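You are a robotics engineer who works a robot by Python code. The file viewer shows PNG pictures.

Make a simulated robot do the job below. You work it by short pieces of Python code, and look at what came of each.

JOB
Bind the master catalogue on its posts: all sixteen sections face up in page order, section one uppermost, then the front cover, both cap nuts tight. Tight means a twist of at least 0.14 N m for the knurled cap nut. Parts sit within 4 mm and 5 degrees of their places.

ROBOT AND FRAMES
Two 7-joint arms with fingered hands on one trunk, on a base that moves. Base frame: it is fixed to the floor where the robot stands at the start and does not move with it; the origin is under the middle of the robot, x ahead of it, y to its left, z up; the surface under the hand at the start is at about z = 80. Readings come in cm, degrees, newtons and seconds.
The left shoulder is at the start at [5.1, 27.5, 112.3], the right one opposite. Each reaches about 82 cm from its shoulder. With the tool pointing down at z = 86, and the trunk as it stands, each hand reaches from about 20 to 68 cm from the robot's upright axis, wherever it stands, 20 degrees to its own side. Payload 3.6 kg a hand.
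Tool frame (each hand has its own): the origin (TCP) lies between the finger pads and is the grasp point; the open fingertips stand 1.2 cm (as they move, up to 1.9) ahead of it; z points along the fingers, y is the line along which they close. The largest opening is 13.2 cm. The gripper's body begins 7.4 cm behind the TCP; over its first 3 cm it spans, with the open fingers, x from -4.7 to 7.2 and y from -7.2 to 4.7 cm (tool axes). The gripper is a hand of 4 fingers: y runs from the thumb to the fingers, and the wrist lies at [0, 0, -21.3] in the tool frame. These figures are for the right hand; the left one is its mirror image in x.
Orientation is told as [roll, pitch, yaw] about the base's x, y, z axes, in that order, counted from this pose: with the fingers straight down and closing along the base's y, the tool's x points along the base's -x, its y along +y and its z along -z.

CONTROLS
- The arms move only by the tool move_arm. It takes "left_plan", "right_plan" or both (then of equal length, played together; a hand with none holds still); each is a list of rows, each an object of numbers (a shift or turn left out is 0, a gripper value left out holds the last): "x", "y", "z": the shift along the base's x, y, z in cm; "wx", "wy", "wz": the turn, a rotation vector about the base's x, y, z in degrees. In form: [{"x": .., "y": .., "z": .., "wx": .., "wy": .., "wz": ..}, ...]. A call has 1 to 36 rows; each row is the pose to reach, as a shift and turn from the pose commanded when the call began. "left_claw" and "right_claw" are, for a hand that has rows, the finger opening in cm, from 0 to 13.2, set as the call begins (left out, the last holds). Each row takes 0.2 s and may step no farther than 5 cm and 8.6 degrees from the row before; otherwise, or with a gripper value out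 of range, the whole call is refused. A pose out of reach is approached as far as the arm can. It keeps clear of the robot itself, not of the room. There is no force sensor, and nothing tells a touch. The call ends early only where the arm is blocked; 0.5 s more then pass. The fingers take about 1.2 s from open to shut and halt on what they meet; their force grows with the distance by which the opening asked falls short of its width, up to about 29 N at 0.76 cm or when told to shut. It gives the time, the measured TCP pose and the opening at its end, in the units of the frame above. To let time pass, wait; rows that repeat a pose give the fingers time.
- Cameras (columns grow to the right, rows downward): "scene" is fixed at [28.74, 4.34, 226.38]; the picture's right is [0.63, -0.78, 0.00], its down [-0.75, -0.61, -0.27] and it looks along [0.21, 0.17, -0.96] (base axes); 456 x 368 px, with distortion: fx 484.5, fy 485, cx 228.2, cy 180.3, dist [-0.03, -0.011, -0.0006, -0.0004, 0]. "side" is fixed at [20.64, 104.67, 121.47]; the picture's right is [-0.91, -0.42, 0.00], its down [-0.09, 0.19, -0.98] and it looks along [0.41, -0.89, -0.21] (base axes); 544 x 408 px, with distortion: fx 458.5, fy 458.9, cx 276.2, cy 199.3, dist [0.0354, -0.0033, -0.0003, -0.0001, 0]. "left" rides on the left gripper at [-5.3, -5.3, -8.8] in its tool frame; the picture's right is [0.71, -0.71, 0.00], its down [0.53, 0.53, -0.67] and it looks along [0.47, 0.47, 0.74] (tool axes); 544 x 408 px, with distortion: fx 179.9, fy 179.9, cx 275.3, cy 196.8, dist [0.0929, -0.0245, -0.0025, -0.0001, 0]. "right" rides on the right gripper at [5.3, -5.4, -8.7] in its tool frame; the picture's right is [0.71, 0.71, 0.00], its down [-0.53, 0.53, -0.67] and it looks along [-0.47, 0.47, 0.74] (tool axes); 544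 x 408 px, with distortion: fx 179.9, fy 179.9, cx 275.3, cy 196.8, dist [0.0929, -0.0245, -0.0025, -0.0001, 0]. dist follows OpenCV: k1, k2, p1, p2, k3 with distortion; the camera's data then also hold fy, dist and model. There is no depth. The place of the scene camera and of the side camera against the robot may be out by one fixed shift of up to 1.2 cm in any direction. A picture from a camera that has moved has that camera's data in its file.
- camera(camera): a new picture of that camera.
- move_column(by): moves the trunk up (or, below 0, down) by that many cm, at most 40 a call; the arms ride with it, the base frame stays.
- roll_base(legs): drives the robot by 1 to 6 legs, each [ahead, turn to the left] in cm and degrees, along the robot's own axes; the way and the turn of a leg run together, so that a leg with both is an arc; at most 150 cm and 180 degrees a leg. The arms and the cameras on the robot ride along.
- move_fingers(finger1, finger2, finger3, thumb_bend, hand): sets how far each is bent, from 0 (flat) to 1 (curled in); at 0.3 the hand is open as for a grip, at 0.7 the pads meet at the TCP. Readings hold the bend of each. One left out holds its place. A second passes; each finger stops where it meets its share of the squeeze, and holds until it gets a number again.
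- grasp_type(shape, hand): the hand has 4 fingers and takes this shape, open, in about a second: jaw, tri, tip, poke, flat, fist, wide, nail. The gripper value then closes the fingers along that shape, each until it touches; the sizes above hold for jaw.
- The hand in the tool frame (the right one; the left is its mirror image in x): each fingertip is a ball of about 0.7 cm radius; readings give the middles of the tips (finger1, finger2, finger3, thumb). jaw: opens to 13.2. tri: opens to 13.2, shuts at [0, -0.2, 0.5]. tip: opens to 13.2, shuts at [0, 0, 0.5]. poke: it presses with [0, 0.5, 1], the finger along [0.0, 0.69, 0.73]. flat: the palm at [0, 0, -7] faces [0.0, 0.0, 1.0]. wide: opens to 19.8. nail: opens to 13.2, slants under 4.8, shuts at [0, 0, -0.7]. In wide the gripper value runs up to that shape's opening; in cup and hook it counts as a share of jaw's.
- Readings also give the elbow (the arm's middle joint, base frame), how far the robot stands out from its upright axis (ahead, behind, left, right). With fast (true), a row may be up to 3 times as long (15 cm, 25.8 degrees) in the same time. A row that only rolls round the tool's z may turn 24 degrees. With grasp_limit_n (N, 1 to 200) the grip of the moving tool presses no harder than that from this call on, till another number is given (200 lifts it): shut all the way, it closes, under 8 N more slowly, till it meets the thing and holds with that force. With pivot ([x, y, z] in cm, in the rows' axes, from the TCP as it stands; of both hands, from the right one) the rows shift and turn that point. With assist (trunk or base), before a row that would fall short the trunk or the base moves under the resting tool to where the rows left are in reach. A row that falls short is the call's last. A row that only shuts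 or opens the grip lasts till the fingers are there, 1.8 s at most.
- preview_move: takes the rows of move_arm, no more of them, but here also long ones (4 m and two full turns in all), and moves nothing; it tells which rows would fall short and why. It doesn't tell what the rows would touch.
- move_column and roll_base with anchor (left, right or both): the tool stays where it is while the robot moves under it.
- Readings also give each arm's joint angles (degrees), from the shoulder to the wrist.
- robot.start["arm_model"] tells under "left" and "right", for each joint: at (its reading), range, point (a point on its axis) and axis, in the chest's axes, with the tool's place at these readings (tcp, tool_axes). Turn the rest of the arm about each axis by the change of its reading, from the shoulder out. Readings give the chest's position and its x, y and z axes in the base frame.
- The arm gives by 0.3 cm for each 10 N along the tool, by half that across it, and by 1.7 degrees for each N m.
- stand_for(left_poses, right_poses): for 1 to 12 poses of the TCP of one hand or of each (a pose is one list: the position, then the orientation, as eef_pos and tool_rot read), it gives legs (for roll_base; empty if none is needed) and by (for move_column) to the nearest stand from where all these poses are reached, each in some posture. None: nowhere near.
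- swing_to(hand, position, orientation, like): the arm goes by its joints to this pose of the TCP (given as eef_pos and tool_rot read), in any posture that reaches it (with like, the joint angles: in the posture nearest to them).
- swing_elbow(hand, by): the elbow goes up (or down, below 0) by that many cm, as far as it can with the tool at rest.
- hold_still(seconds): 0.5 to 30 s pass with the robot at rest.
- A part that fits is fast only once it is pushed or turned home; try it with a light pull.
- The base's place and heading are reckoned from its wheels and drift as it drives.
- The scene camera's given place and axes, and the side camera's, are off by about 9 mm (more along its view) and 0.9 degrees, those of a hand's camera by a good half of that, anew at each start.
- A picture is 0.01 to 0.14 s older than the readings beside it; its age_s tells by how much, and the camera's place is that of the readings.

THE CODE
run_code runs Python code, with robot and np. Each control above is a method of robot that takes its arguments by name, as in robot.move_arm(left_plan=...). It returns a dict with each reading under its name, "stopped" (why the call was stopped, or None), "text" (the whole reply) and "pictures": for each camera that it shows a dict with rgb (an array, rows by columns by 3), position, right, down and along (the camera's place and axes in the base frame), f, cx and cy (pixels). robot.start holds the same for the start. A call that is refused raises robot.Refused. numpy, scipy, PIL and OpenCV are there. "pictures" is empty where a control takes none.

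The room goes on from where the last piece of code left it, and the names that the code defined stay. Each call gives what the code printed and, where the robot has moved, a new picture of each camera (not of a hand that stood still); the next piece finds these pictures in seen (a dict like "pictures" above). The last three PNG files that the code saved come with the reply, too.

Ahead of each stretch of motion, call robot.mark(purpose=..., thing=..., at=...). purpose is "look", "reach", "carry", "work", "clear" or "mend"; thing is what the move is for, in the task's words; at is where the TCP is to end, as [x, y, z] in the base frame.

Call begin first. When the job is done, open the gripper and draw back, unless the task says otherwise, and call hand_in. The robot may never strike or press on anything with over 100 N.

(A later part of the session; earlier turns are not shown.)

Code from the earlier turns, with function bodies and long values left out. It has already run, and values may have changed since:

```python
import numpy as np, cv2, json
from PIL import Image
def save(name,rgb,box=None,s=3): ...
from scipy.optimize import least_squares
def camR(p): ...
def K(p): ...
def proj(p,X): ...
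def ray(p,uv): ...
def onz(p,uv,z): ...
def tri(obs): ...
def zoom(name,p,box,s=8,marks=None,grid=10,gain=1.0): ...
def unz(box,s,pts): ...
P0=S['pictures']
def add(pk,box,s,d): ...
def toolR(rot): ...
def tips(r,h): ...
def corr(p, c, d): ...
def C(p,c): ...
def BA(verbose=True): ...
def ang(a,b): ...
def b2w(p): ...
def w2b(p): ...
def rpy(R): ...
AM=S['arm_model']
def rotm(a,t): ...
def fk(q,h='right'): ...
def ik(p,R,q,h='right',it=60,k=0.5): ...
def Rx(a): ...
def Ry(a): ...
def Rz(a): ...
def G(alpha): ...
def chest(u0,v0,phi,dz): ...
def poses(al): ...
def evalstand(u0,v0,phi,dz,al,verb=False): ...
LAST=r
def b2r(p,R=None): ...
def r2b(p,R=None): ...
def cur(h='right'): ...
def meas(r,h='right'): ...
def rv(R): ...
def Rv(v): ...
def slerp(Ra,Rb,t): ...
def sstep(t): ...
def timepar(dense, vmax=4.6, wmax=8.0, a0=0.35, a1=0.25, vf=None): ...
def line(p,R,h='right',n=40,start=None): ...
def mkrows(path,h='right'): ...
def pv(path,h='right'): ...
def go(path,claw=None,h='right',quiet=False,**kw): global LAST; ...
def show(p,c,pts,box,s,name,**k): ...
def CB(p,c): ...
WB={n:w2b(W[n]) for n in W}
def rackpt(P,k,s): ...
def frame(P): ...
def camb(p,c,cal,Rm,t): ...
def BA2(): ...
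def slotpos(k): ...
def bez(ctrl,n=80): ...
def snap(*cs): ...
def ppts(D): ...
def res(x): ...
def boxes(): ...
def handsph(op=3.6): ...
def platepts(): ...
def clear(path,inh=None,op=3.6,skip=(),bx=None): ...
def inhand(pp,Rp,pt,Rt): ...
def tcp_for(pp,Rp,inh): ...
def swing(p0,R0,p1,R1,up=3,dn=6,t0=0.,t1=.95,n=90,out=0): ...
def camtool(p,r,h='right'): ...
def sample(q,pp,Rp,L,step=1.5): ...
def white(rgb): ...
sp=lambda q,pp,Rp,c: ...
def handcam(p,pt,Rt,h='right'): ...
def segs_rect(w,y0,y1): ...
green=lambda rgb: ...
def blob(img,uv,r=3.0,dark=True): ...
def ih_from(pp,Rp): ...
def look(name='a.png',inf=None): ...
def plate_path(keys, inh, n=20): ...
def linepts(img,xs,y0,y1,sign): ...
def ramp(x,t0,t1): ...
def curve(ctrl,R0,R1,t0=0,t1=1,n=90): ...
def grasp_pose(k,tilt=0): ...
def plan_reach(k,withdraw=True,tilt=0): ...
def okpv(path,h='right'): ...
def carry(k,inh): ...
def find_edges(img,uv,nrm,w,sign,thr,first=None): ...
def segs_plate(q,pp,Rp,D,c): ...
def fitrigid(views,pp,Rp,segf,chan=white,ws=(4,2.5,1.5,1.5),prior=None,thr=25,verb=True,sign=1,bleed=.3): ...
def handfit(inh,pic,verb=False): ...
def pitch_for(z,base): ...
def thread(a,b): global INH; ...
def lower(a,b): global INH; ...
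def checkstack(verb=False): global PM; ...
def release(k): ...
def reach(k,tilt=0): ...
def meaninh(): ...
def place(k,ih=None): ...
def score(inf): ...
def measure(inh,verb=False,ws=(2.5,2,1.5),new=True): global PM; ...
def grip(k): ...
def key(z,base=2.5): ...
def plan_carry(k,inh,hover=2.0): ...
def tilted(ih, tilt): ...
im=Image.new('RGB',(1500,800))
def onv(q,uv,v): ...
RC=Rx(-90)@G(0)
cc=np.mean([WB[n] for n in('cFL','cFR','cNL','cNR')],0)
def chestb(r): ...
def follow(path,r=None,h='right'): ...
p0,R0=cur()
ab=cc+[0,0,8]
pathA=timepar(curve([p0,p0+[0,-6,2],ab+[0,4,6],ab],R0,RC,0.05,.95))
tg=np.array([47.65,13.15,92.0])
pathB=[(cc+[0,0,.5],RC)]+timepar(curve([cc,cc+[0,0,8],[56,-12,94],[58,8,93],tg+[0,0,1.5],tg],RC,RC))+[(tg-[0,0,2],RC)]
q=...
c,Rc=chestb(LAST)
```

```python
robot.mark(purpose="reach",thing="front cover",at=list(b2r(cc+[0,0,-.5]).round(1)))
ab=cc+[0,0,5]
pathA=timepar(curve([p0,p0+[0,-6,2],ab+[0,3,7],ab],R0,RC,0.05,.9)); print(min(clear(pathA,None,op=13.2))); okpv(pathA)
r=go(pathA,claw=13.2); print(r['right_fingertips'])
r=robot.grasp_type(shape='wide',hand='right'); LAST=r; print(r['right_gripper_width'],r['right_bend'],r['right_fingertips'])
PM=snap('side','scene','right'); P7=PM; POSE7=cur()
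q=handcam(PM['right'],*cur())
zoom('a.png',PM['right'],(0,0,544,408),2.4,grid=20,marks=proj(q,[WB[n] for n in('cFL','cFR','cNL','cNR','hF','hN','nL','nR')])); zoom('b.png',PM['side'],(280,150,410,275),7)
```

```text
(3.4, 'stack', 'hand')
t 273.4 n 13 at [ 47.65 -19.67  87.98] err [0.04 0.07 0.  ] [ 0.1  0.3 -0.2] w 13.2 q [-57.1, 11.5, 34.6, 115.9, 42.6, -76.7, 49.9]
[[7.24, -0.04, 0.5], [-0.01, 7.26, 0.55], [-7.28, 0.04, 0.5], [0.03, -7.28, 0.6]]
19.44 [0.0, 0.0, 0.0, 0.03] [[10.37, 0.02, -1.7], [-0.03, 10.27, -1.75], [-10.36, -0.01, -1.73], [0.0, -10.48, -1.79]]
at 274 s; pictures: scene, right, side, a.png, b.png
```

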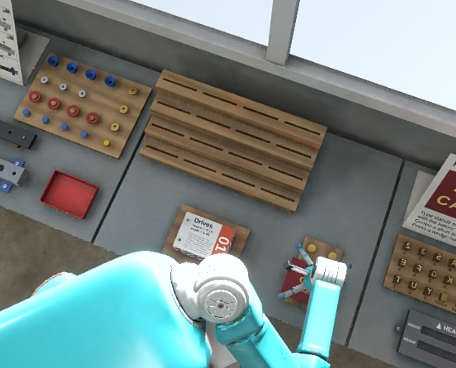

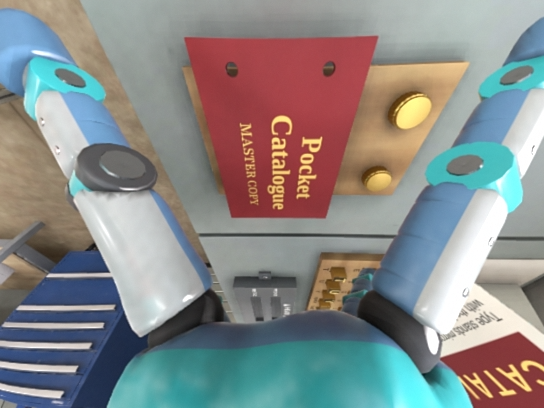

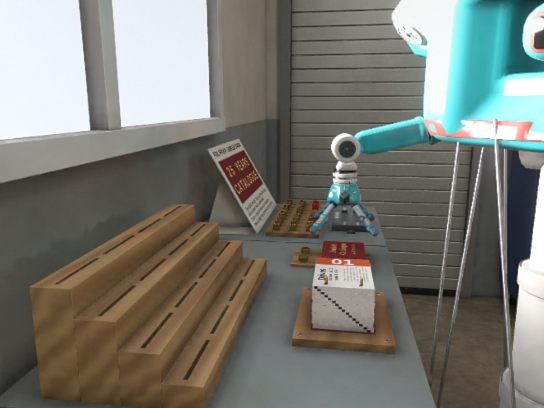

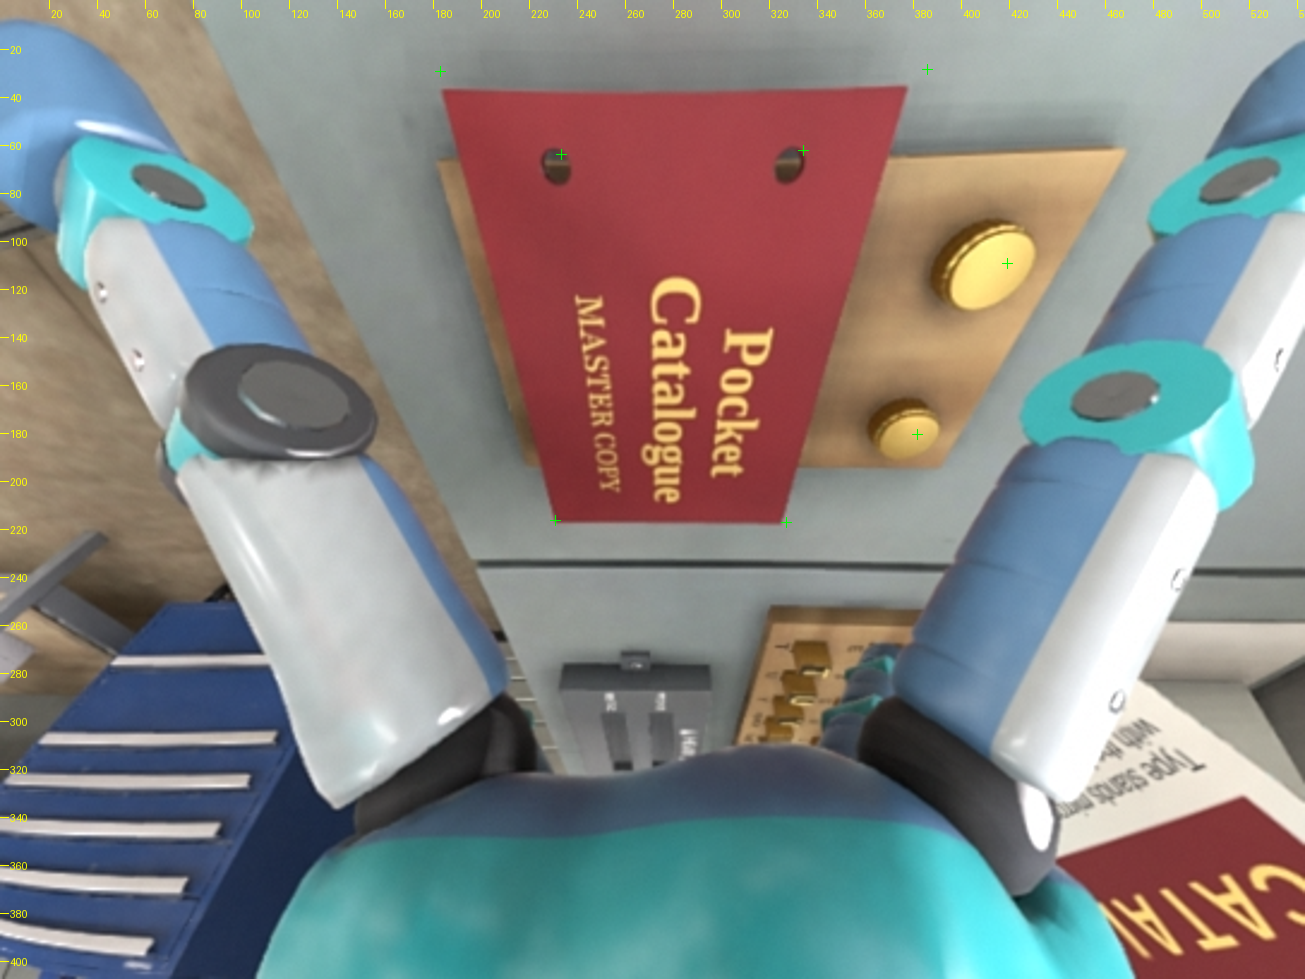

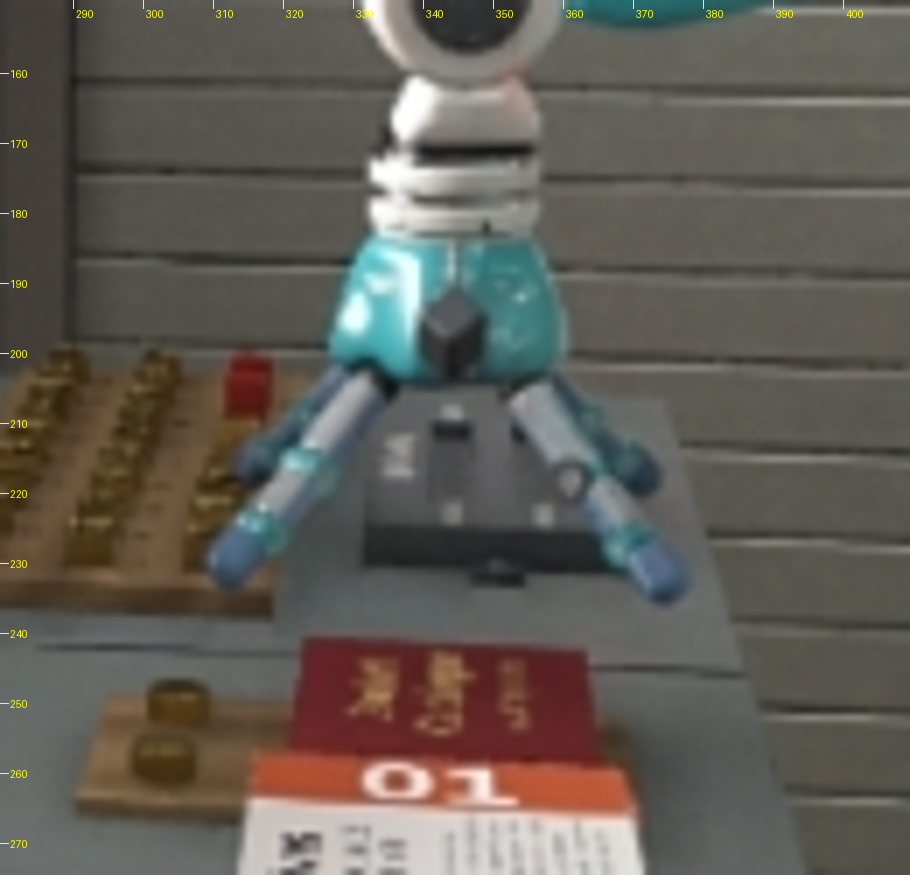

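```python
redch=lambda rgb: (rgb[...,0].astype(float)-1.3*rgb[...,1])
CD=dict(W=10.8,e=1.35,L=15.1)
sc_=lambda q,pp,Rp,c: segs_rect(CD['W']/2,CD['e']-CD['L'],CD['e'])(q,pp,Rp,c)
h0=(WB['hF']+WB['hN'])/2
af,bf,inf=fitrigid({c:(CB(P0[c],c),P0[c]['rgb']) for c in('scene',)},h0,np.eye(3),sc_,chan=green,sign=-1,thr=10,ws=(2,1.5,1.5),prior=np.array([2,2,.02,.1,.1,5])); print('scene',af,rv(bf))
pt,Rt=meas(LAST); pt=(pt+cur()[0]+[0,.1,.12])/2; Rt=slerp(Rt,cur()[1],.5); POSE7=(pt,Rt)
q=handcam(P7['right'],pt,Rt)
uv=unz((0,0),2.4,[(907,86),(442,89),(783,523),(554,521),(789,165),(556,166)])
X=np.array([(5.4,1.35,0),(-5.4,1.35,0),(5.4,-13.75,0),(-5.4,-13.75,0),(3,0,0),(-3,0,0)])
s=least_squares(lambda x:(proj(q,x[:3]+X@Rv(x[3:]).T)-uv).ravel(),np.r_[h0,0,0,0]); print(s.x,s.fun.round(1))
ah,bh,infh=fitrigid({'right':(q,P7['right']['rgb'])},s.x[:3],Rv(s.x[3:]),sc_,chan=green,sign=-1,thr=10,ws=(2,1.5,1.5)); print('hand',ah,rv(bh),pt)
zoom('a.png',P7['right'],(350,80,445,200),9,gain=1.0)
```

```text
fit [ 47.53 -13.63  82.98] bleed [0.29] sd [0.02 0.01 0.02 0.1  0.1  0.11] {'scene': {'far': (33, -0.03), 'fore': (23, 0.08), 'near': (11, -0.1), 'spine': (22, 0.09)}}
scene [ 47.533 -13.633  82.984] [ 0.029 -0.023  0.213]
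[ 47.454 -13.728  82.752  -0.435  -0.347   0.057] [ 0.1  0.1 -0.   0.  -0.5  0.1  0.7  0.2 -0.  -0.2 -0.1 -0.2]
  fit [ 47.46 -13.73  82.83] bleed [0.15] sd [0.01 0.01 0.03 0.04 0.11 0.02] {'right': {'far': (40, 0.03), 'fore': (40, 0.01), 'near': (33, -0.04), 'spine': (40, 0.0)}}
hand [ 47.464 -13.726  82.829] [-0.227 -0.192  0.08 ] [ 47.63  -19.65   88.058]
at 274 s; pictures: a.png
```

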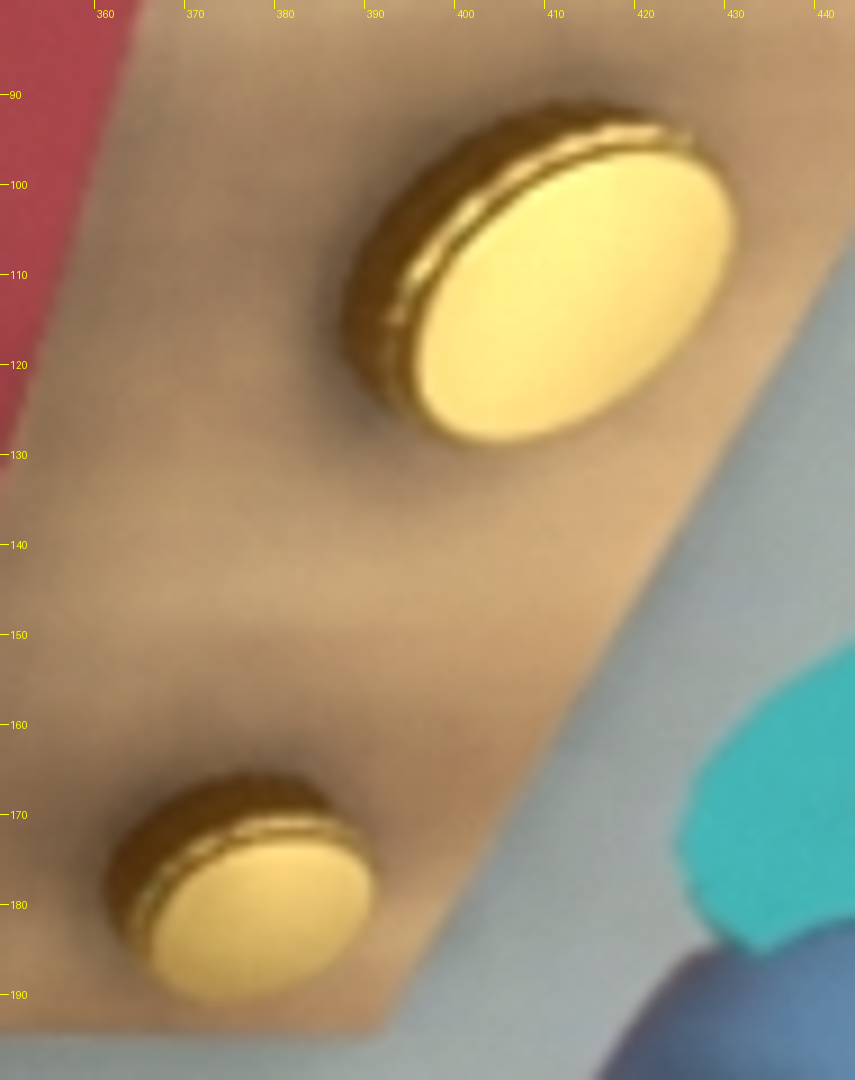

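```python
gc=np.array([47.49,-19.95,81.95])
r=go(timepar(line(gc,RC),vmax=2.2),claw=18.0); print(r['right_fingertips'])
r=go([cur()],claw=0,grasp_limit_n=14); print(r['right_bend'],r['right_fingertips']); print(r2b(tips(r,'right')))
PM=snap('side','scene','right'); zoom('b.png',PM['side'],(295,200,395,275),9)
```

```text
t 275.9 n 6 at [ 47.35 -19.72  82.11] err [-0.14  0.23  0.16] [ 0.1  0.3 -0.2] w 18.0 q [-52.3, 10.3, 31.3, 104.6, 38.9, -69.3, 46.4]
[[9.6, 0.0, -1.01], [-0.07, 9.55, -1.01], [-9.61, 0.02, -0.92], [0.05, -9.63, -1.14]]
t 277.6 n 1 at [ 47.46 -19.81  82.33] err [-0.03  0.14  0.38] [ 0.1  0.1 -0.1] w 15.61 q [-52.4, 10.4, 31.5, 104.9, 39.0, -69.4, 46.4]
[0.19, 0.19, 0.2, 0.12] [[8.36, 0.01, -0.18], [0.02, 8.41, -0.11], [-8.34, -0.11, -0.16], [-0.08, -8.29, -0.06]]
[[ 53.393 -13.92   82.51 ]
 [ 53.415 -25.757  82.425]
 [ 41.479 -25.624  82.49 ]
 [ 41.556 -13.999  82.404]]
at 278 s; pictures: scene, right, side, b.png
```

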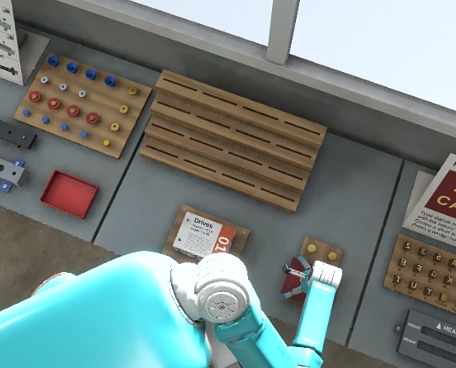

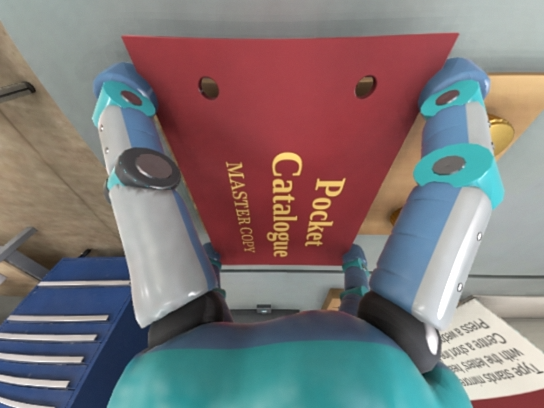

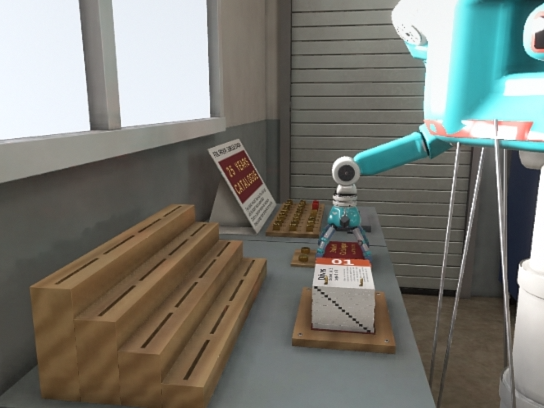

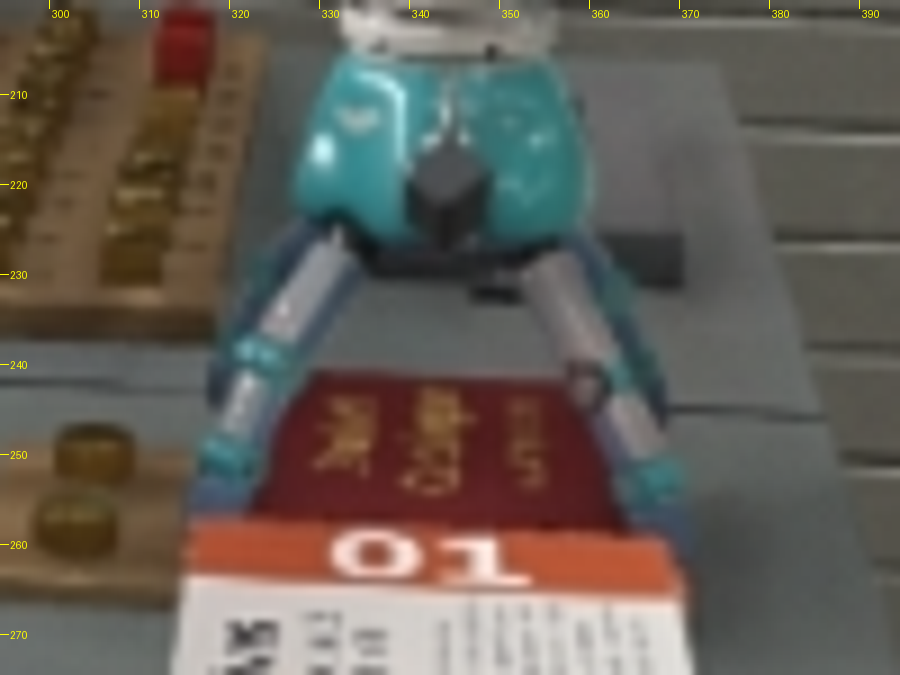

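```python
def coverfit(pic,guess=None,verb=False):
    # pose of the cover in the tool frame, from the hand camera only
    q=handcam(pic,np.zeros(3),np.eye(3))
    def sg(q,pp,Rp,c):
        w=CD['W']/2;y1=CD['e'];y0=y1-CD['L']
        return [((-w+.4,y1,0),(w-.4,y1,0),(0,1,0),'spine'),((-w+1.6,y0,0),(w-1.6,y0,0),(0,-1,0),'fore')]+[((s*w,a_,0),(s*w,b_,0),(s,0,0),'s%d%d'%(s,a_)) for s in(1,-1) for a_,b_ in((.6,1.2),(-9.5,-3))]
    return fitrigid({'right':(q,pic['rgb'])},guess[0],guess[1],sg,chan=redch,sign=1,thr=8,ws=(8,4,2,1.5),verb=verb)
pt,Rt=meas(LAST); ihc=inhand(ah,bh,pt,Rt)
a1,b1,i1=coverfit(PM['right'],ihc,True); print(RC@a1,rv(RC@b1))
robot.mark(purpose="carry",thing="front cover",at=list(b2r([47.65,13.15,89]).round(1)))
r=go(timepar(line(gc+[0,0,2],RC),vmax=1.0,a0=.5,a1=.5)); print(r['right_fingertips'])
PM=snap('side','scene','right')
a2,b2,i2=coverfit(PM['right'],(a1,b1),True); print(RC@a2,rv(RC@b2))
```

```text
fit [ 4.35 -4.33 -0.49] bleed [0.85] sd [0.   0.01 0.01 0.06 0.06 0.01] {'right': {'fore': (40, -0.0), 's-1-9': (39, -0.07), 's-10': (16, 0.06), 's1-9': (40, 0.03), 's10': (17, -0.05), 'spine': (40, 0.01)}}
[0.016 6.134 0.485] [-0.168 -0.098  0.168]
t 278.6 n 3 at [ 47.41 -19.97  83.98] err [-0.08 -0.02  0.03] [ 0.3  0.3 -0.1] w 15.61 q [-54.0, 10.9, 32.4, 108.3, 40.2, -71.7, 47.5]
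[[8.36, 0.01, -0.18], [0.02, 8.41, -0.11], [-8.34, -0.11, -0.16], [0.07, -8.21, -0.11]]
  fit [ 4.37 -4.32 -0.45] bleed [0.19] sd [0.   0.   0.01 0.06 0.06 0.01] {'right': {'fore': (40, -0.01), 's-1-9': (40, -0.03), 's-10': (16, 0.06), 's1-9': (40, 0.04), 's10': (17, -0.01), 'spine': (40, -0.0)}}
[0.033 6.145 0.449] [-0.34   0.04   0.176]
at 279 s; pictures: scene, right, side
```

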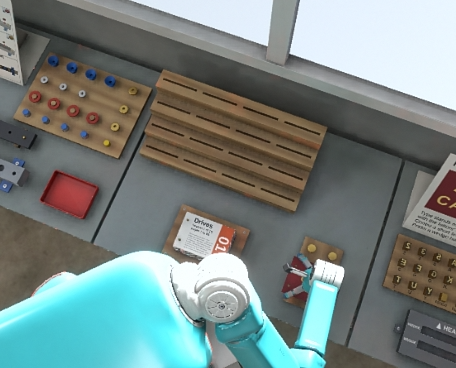

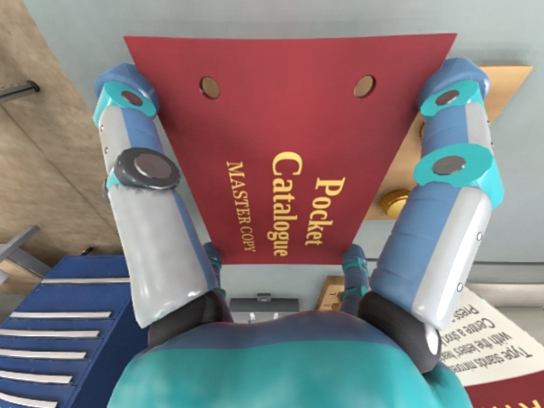

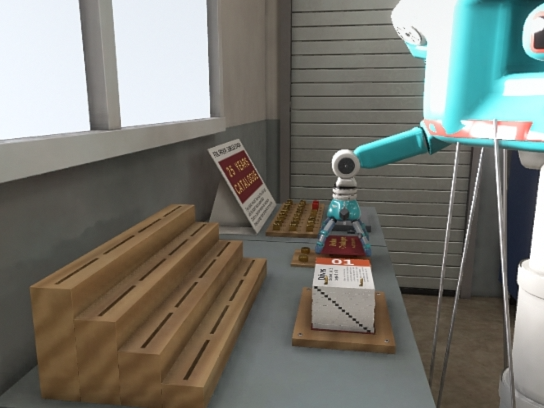

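```python
IHC=(a2,b2)
ph,Rh=tcp_for(np.array([47.66,19.3,92.2]),np.eye(3),IHC); print(ph,rv(Rh@RC.T))
p0,R0=cur()
dense=curve([p0,p0+[0,0,8],[54,-16,96],[57,5,93],ph+[0,0,2.5],ph],R0,Rh)
path=timepar(dense,vmax=4.0,a0=.25,a1=.2)
print([tuple(p.round(1).tolist()) for p,R in path]); okpv(path)
r=go(path); PM=snap('side','scene','right')
a2,b2,i2=coverfit(PM['right'],IHC,False); print(RC@a2,rv(RC@b2))
im=Image.new('RGB',(1500,800));im.paste(zoom(None,PM['side'],(295,235,395,310),7),(0,0));im.paste(zoom(None,PM['right'],(180,20,400,130),3.6),(705,0));im.paste(zoom(None,PM['scene'],(160,195,250,280),4.5),(705,400));im.save('a.png')
```

```text
[47.608 13.158 91.715] [ 0.34  -0.04  -0.176]
[(47.5, -19.9, 84.9), (47.8, -19.7, 86.8), (48.8, -18.5, 89.3), (50.3, -15.7, 91.5), (51.4, -12.2, 92.7), (52.2, -8.5, 93.3), (52.5, -4.6, 93.6), (52.5, -0.8, 93.7), (52.0, 3.1, 93.7), (51.0, 6.8, 93.5), (49.9, 9.7, 93.2), (48.8, 11.7, 92.9), (47.9, 12.9, 92.3), (47.6, 13.2, 91.7)]
t 281.9 n 14 at [47.68 13.37 91.78] err [0.08 0.22 0.07] [ 0.4 -0.1 -0.1] w 15.62 q [-26.5, 4.4, -6.0, 134.3, 3.5, -108.0, 92.8]
[0.043 6.113 0.313] [-0.349  0.318  0.128]
at 282 s; pictures: scene, right, side, a.png
```

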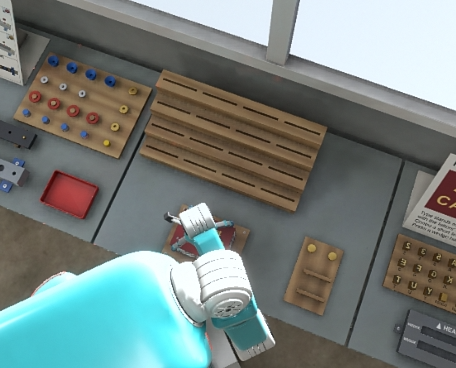

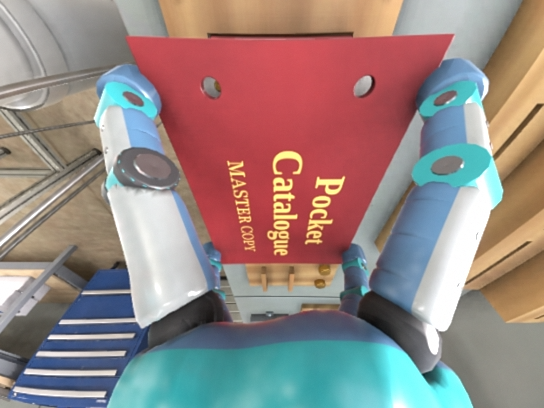

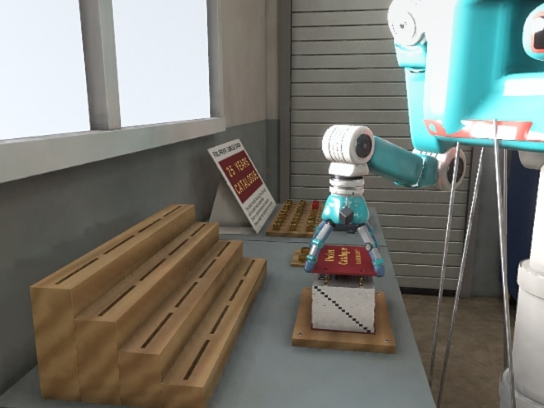

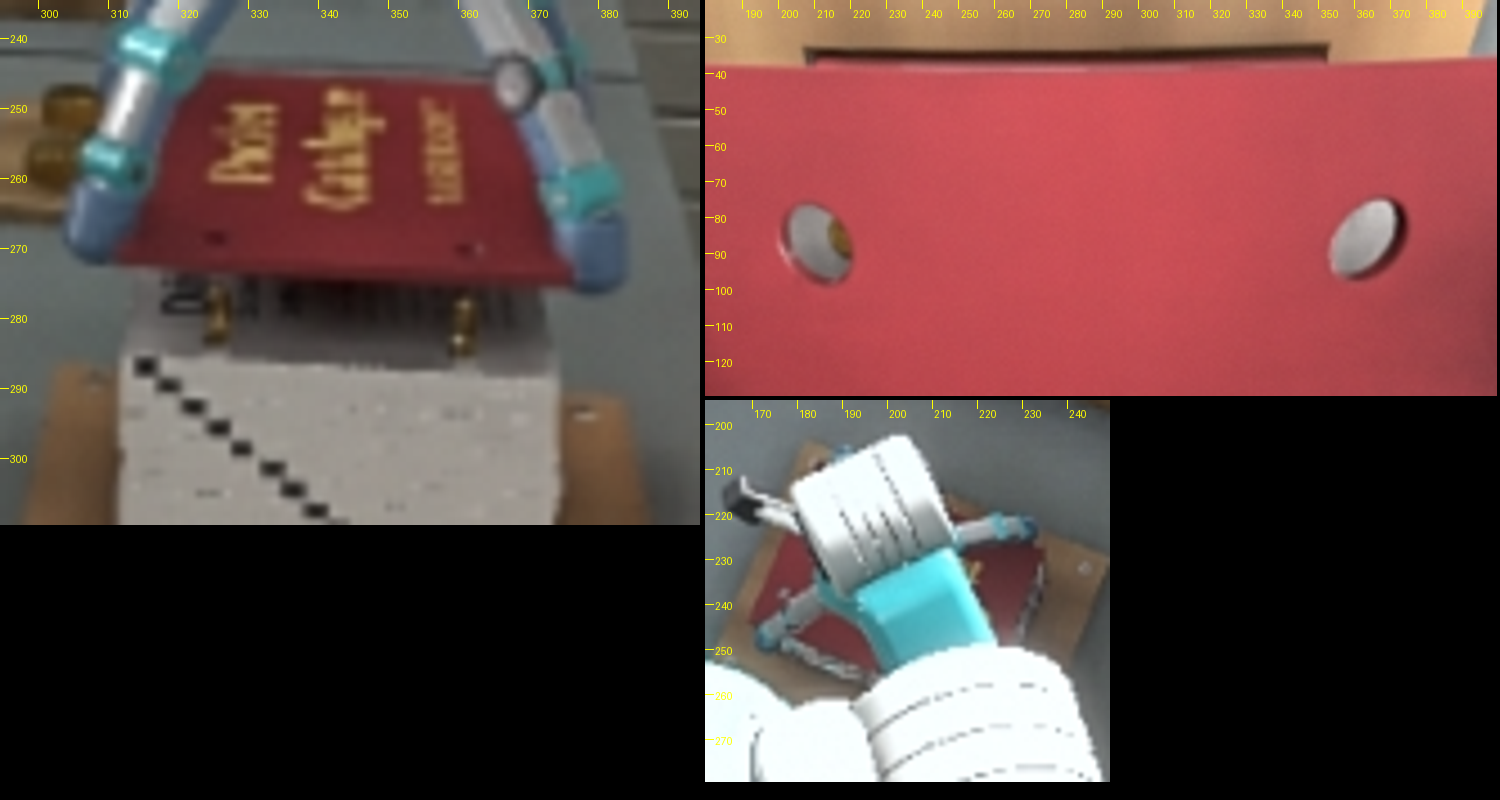

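```python
pt,Rt=meas(LAST); pt=(pt+cur()[0]+[0,.12,.12])/2; Rt=slerp(Rt,cur()[1],.5)
q=handcam(PM['right'],pt,Rt); print('holes by hand cam',pt+Rt@a2,rv(Rt@b2))
print('post N tip seen',onz(q,[(219.5,86.0)],90.6))
print('recess corners',onz(q,[(207.3,32.6),(353.2,31.6)],81.58))
qs=CB(PM['side'],'side'); 
for uv in unz((295,235),7,[(216,237),(464,249)]): print('side hole',onv(qs,uv,19.4))
for uv in unz((295,235),7,[(219,310),(463,320)]): print('side post',onv(qs,uv,19.36))
qq=CB(P0['scene'],'scene'); print(WB['rFL'],WB['rNL'])
```

```text
holes by hand cam [47.714 19.435 92.176] [ 0.175  0.226 -0.107]
post N tip seen [[44.666 19.175 90.6  ]]
recess corners [[42.131 20.738 81.58 ]
 [53.058 20.726 81.58 ]]
side hole [[50.825 19.4   92.261]]
side hole [[44.83  19.4   92.268]]
side post [[50.717 19.36  90.352]]
side post [[44.791 19.36  90.427]]
[53.139 20.837 81.535] [42.154 20.789 81.522]
at 282 s; pictures: none, as the robot has not moved
```

```python
p0,R0=cur()
r=go([(p0+[-.05,-.15,-.35],R0),(p0+[-.07,-.2,-.9],R0)])
PM=snap('right','side')
im=Image.new('RGB',(1500,560));im.paste(zoom(None,PM['side'],(295,235,395,310),7),(0,0));im.paste(zoom(None,PM['right'],(192,62,232,112),9.5),(705,0));im.paste(zoom(None,PM['right'],(342,62,382,112),9.5),(1100,0));im.save('a.png')
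a2,b2,i2=coverfit(PM['right'],(a2,b2),False); print(RC@a2,rv(RC@b2))
```

```text
t 282.8 n 2 at [47.63 13.19 91.09] err [0.09 0.24 0.28] [ 0.4 -0.1 -0.1] w 15.55 q [-27.3, 4.4, -6.1, 133.2, 3.6, -106.1, 92.5]
[0.054 6.114 0.354] [-0.221  0.56   0.089]
at 283 s; pictures: scene, right, side, a.png
```

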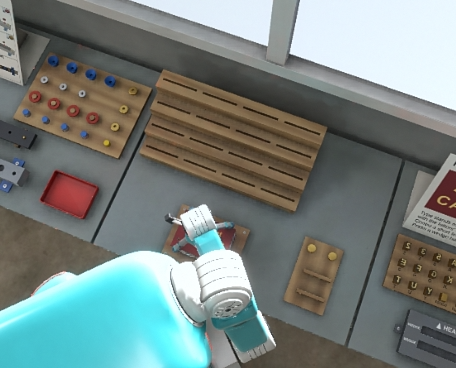

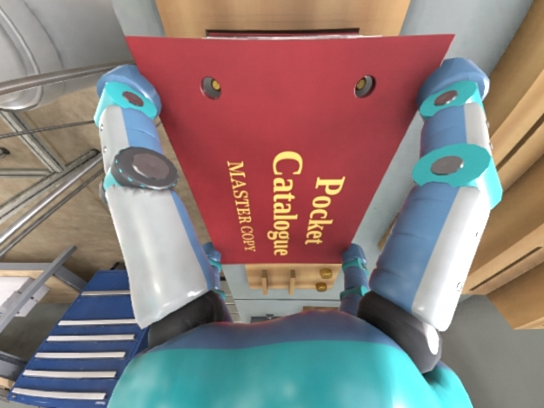

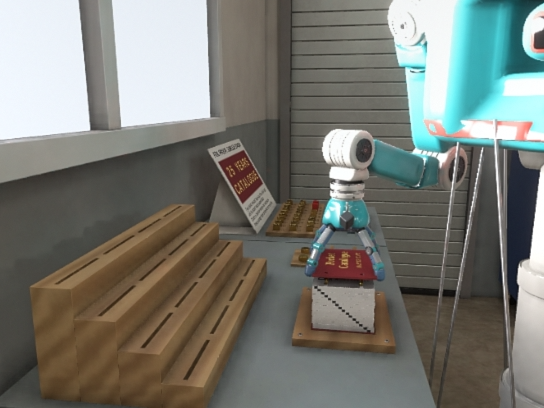

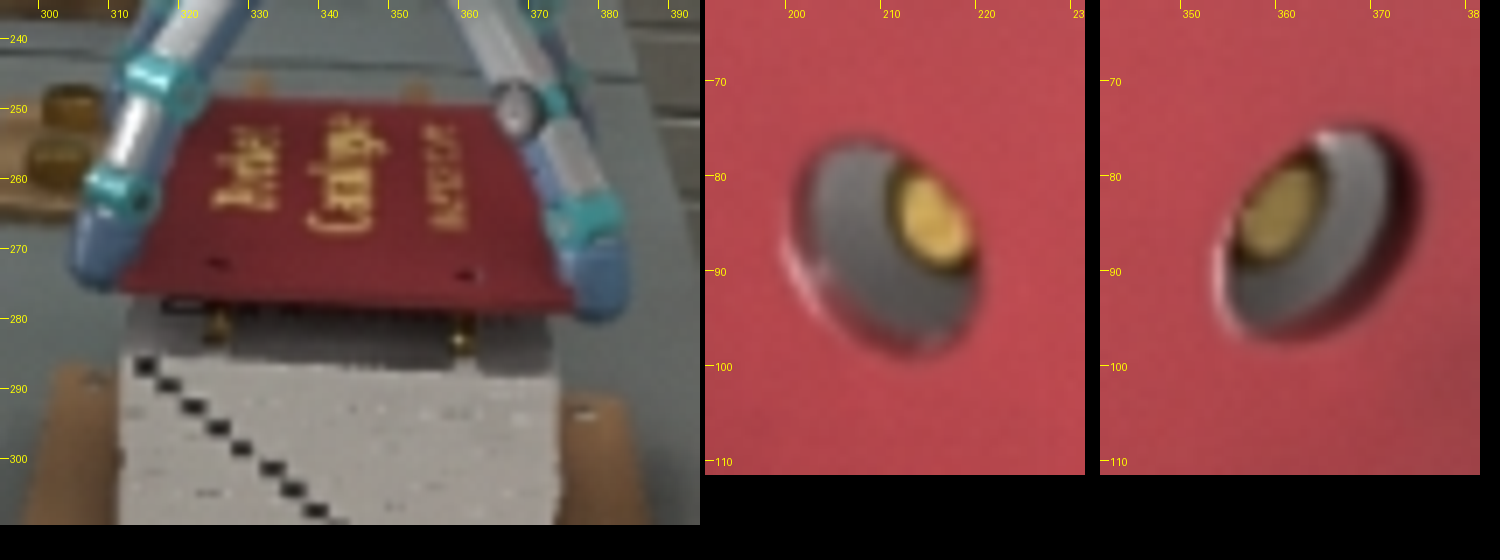

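```python
p0,R0=cur()
r=go(timepar(line(p0+[0,0,-1.6],R0),vmax=.6,a0=.6,a1=.6))
PM=snap('right','side'); P8=PM; R8=r; POSE8=cur()
im=Image.new('RGB',(1500,560));im.paste(zoom(None,PM['side'],(295,235,395,310),7),(0,0));im.paste(zoom(None,PM['right'],(182,62,222,112),9.5),(705,0));im.paste(zoom(None,PM['right'],(352,62,392,112),9.5),(1100,0));im.save('a.png')
a2,b2,i2=coverfit(PM['right'],(a2,b2),False); print(RC@a2,rv(RC@b2))
```

```text
t 284.1 n 4 at [47.59 13.14 89.37] err [0.05 0.18 0.16] [ 0.1 -0.1  0.2] w 15.53 q [-27.7, 4.3, -6.4, 130.2, 3.1, -102.7, 92.3]
[0.049 6.109 0.309] [-0.688  0.221  0.117]
at 284 s; pictures: scene, right, side, a.png
```

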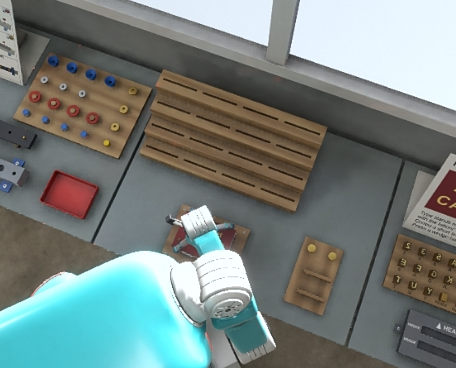

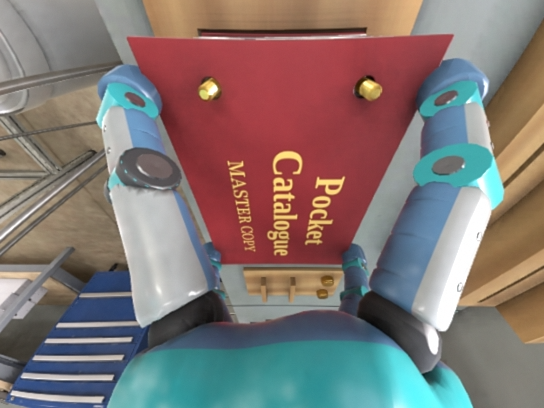

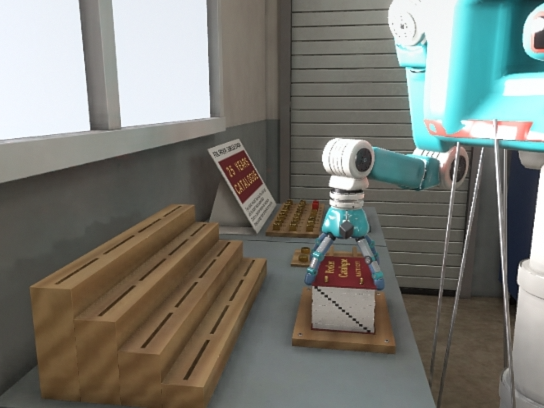

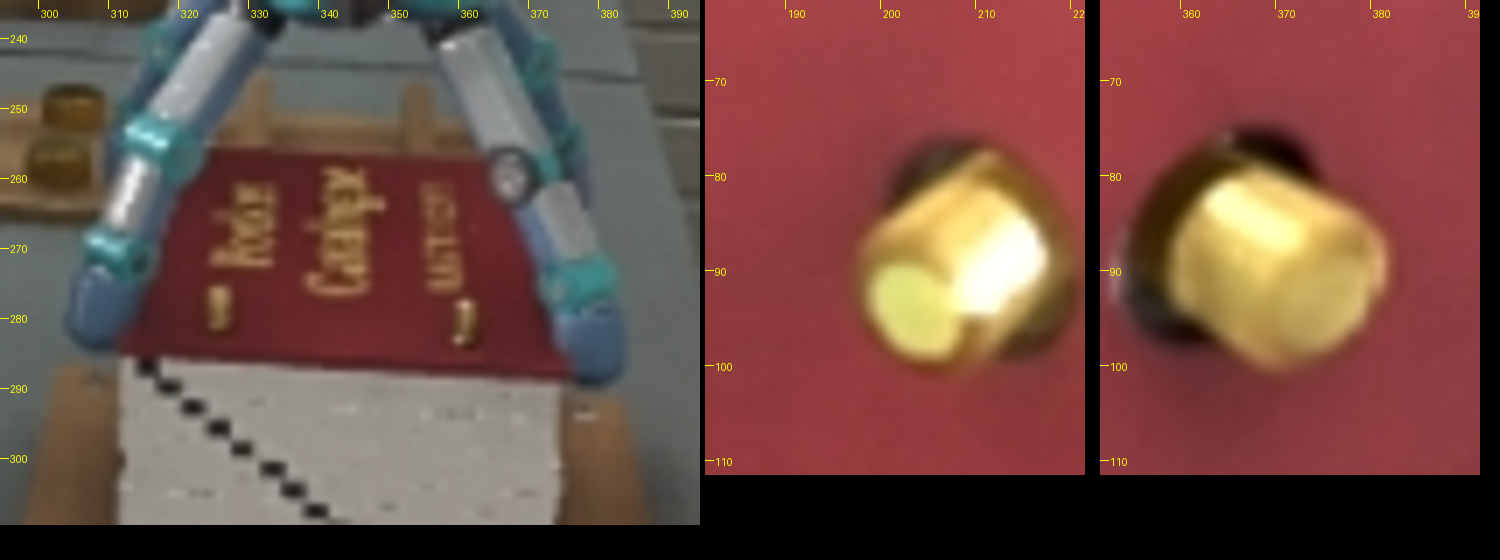

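```python
p0,R0=cur()
robot.mark(purpose="clear",thing="front cover",at=list(b2r(p0+[0,0,3.8]).round(1)))
r=go([(p0,R0)]+timepar(line(p0+[0,0,3.8],R0),vmax=1.8,a0=.5,a1=.5),claw=17.6,grasp_limit_n=200)
PM=snap('right','side','scene'); P9=PM; R9=r; POSE9=cur()
q7=handcam(P7['right'],*POSE7)
def circ(c,r_,z,n=72): t=np.linspace(0,2*np.pi,n,endpoint=False); return np.c_[c[0]+r_*np.cos(t),c[1]+r_*np.sin(t),np.full(n,z)]
ex={'L':dict(top=[(415,737,150,443)],bot=(342,98)),'R':dict(top=[(150,374,838,1003)],bot=(104,770))}
def f(x,zt):
    r=[]
    for i,k in enumerate('LR'):
        c=x[2*i:2*i+2]; u=(proj(q7,circ(c,x[4],zt,180))-[349.5,79.5])*9; l,rr,t,b=ex[k]['top'][0]
        r+=[u[:,0].min()-l,u[:,0].max()-rr,u[:,1].min()-t,u[:,1].max()-b]
        u=(proj(q7,circ(c,x[5],zt-x[6],180))-[349.5,79.5])*9; r+=[u[:,0].min()-ex[k]['bot'][0],u[:,1].min()-ex[k]['bot'][1]]
    return np.r_[np.array(r)/9,(x[5]-1.2)*5]
for zt in (81.7,81.9,82.1):
    s=least_squares(f,[57.6,-16.5,57.6,-22.9,1.05,1.2,1.1],args=(zt,)); print(zt,s.x,np.abs(s.fun).max().round(2))
for z in (80.6,80.8,81.): print('board',z,onz(q7,unz((0,0),2.4,[(1127,149),(437,161),(941,467)]),z)[:,:2].round(2).tolist())
print(onz(CB(P0['scene'],'scene'),unz((150,195),7,[(1090,288),(1357,390),(928,735)]),80.8)[:,:2].round(2).tolist())
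zoom('a.png',PM['right'],(150,20,420,130),5)
```

```text
t 286.2 n 5 at [47.52 12.96 93.  ] err [-0.02 -0.   -0.01] [ 0.2 -0.1  0.2] w 17.61 q [-26.5, 4.9, -5.9, 136.9, 4.1, -110.5, 93.1]
81.7 [ 57.626 -16.823  57.637 -23.332   1.136   1.218   1.244] 0.26
81.9 [ 57.489 -16.757  57.499 -23.177   1.121   1.207   1.214] 0.27
82.1 [ 57.352 -16.691  57.361 -23.022   1.105   1.196   1.184] 0.28
board 80.6 [[60.36, -13.97], [40.55, -14.0], [60.49, -25.91]]
board 80.8 [[60.2, -13.94], [40.63, -13.98], [60.32, -25.74]]
board 81.0 [[60.03, -13.92], [40.72, -13.95], [60.16, -25.56]]
[[60.6, -13.84], [60.59, -25.76], [40.64, -13.71]]
at 286 s; pictures: scene, right, side, a.png
```

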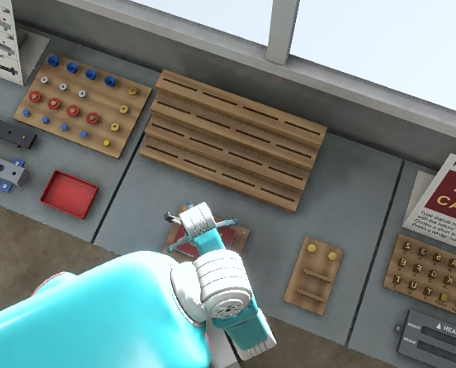

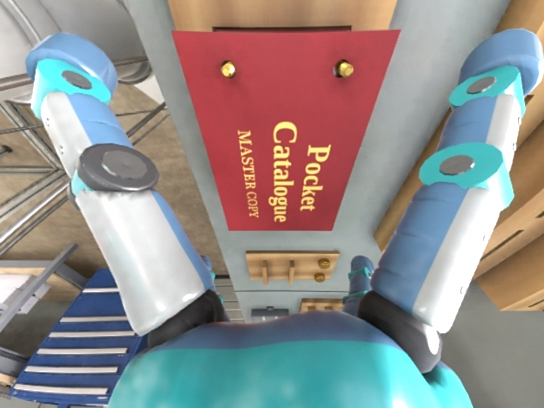

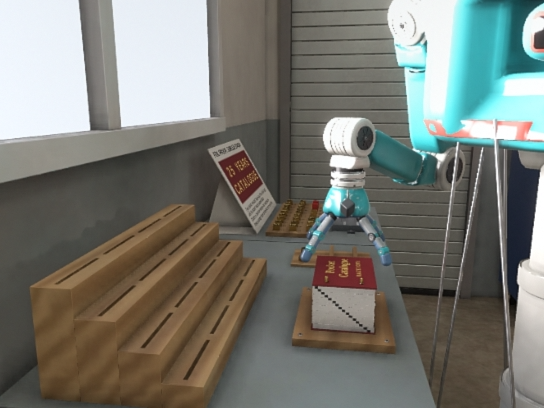

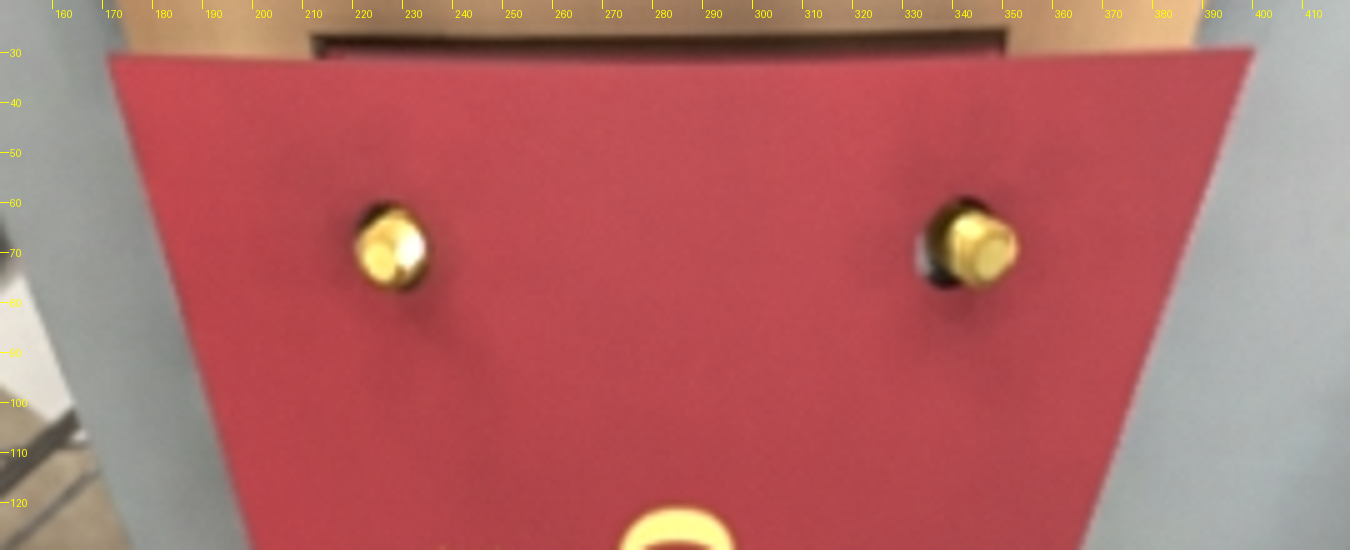

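```python
NUT={'L':np.array([57.53,-16.77,81.85]),'R':np.array([57.54,-23.2,81.85])}
def RY(a): return Rz(a)@RC
def yawof(R): M=R@RC.T; return np.degrees(np.arctan2(M[1,0],M[0,0]))
def curve_yaw(ctrl,y0,y1,t0=0,t1=1,n=120):
    pts=bez(ctrl,n); s_=np.r_[0,np.cumsum(np.linalg.norm(np.diff(pts,axis=0),axis=1))]; s_/=s_[-1]
    return [(p,RY(y0+(y1-y0)*ramp(x,t0,t1))) for p,x in zip(pts,s_)]
p0,R0=cur(); ab=NUT['L']+[0,0,3.0]
path=timepar(curve_yaw([p0,p0+[7,-4,.5],[57.5,-8,93],ab+[0,0,6],ab],0,135,.0,.97),a0=.4,a1=.3)
print(len(path),[tuple(p.round(1).tolist()) for p,R in path[:8]]); okpv(path)
robot.mark(purpose="reach",thing="first cap nut",at=list(b2r(NUT['L']+[0,0,.2]).round(1)))
r=go(path,claw=4.2); print(r['right_fingertips'],r['right_bend'],r['right_shape'])
PM=snap('right','side','scene')
def toolpose(r=None):
    pt,Rt=meas(r or LAST); return (pt+cur()[0]+[0,.12,.12])/2,slerp(Rt,cur()[1],.5)
q=handcam(PM['right'],*toolpose())
mk=np.r_[circ(NUT['L'],1.12,81.85,12),circ(NUT['L'],1.2,80.65,12),circ(NUT['R'],1.12,81.85,12)]
im=Image.new('RGB',(1500,800));im.paste(zoom(None,PM['right'],(200,90,360,230),5.5,marks=proj(q,mk)),(0,0));im.paste(zoom(None,PM['side'],(275,205,340,275),9),(890,0));im.save('a.png')
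```

```text
20 [(48.7, 12.2, 93.1), (50.2, 10.6, 93.2), (51.5, 8.7, 93.2), (52.4, 6.9, 93.1), (53.1, 5.3, 93.1), (53.7, 3.7, 93.0), (54.3, 2.1, 92.9), (54.7, 0.6, 92.8)]
t 290.6 n 20 at [ 57.59 -16.59  84.9 ] err [0.06 0.18 0.05] [ 0.3 -0.  -0.1] w 4.12 q [-52.2, 56.2, 3.2, 102.5, 57.0, -49.7, -50.9]
[[2.73, -0.04, 0.5], [-0.07, 2.79, 0.53], [-2.7, 0.01, 0.4], [0.02, -2.69, 0.53]] [0.58, 0.57, 0.57, 0.58] wide
at 291 s; pictures: scene, right, side, a.png
```

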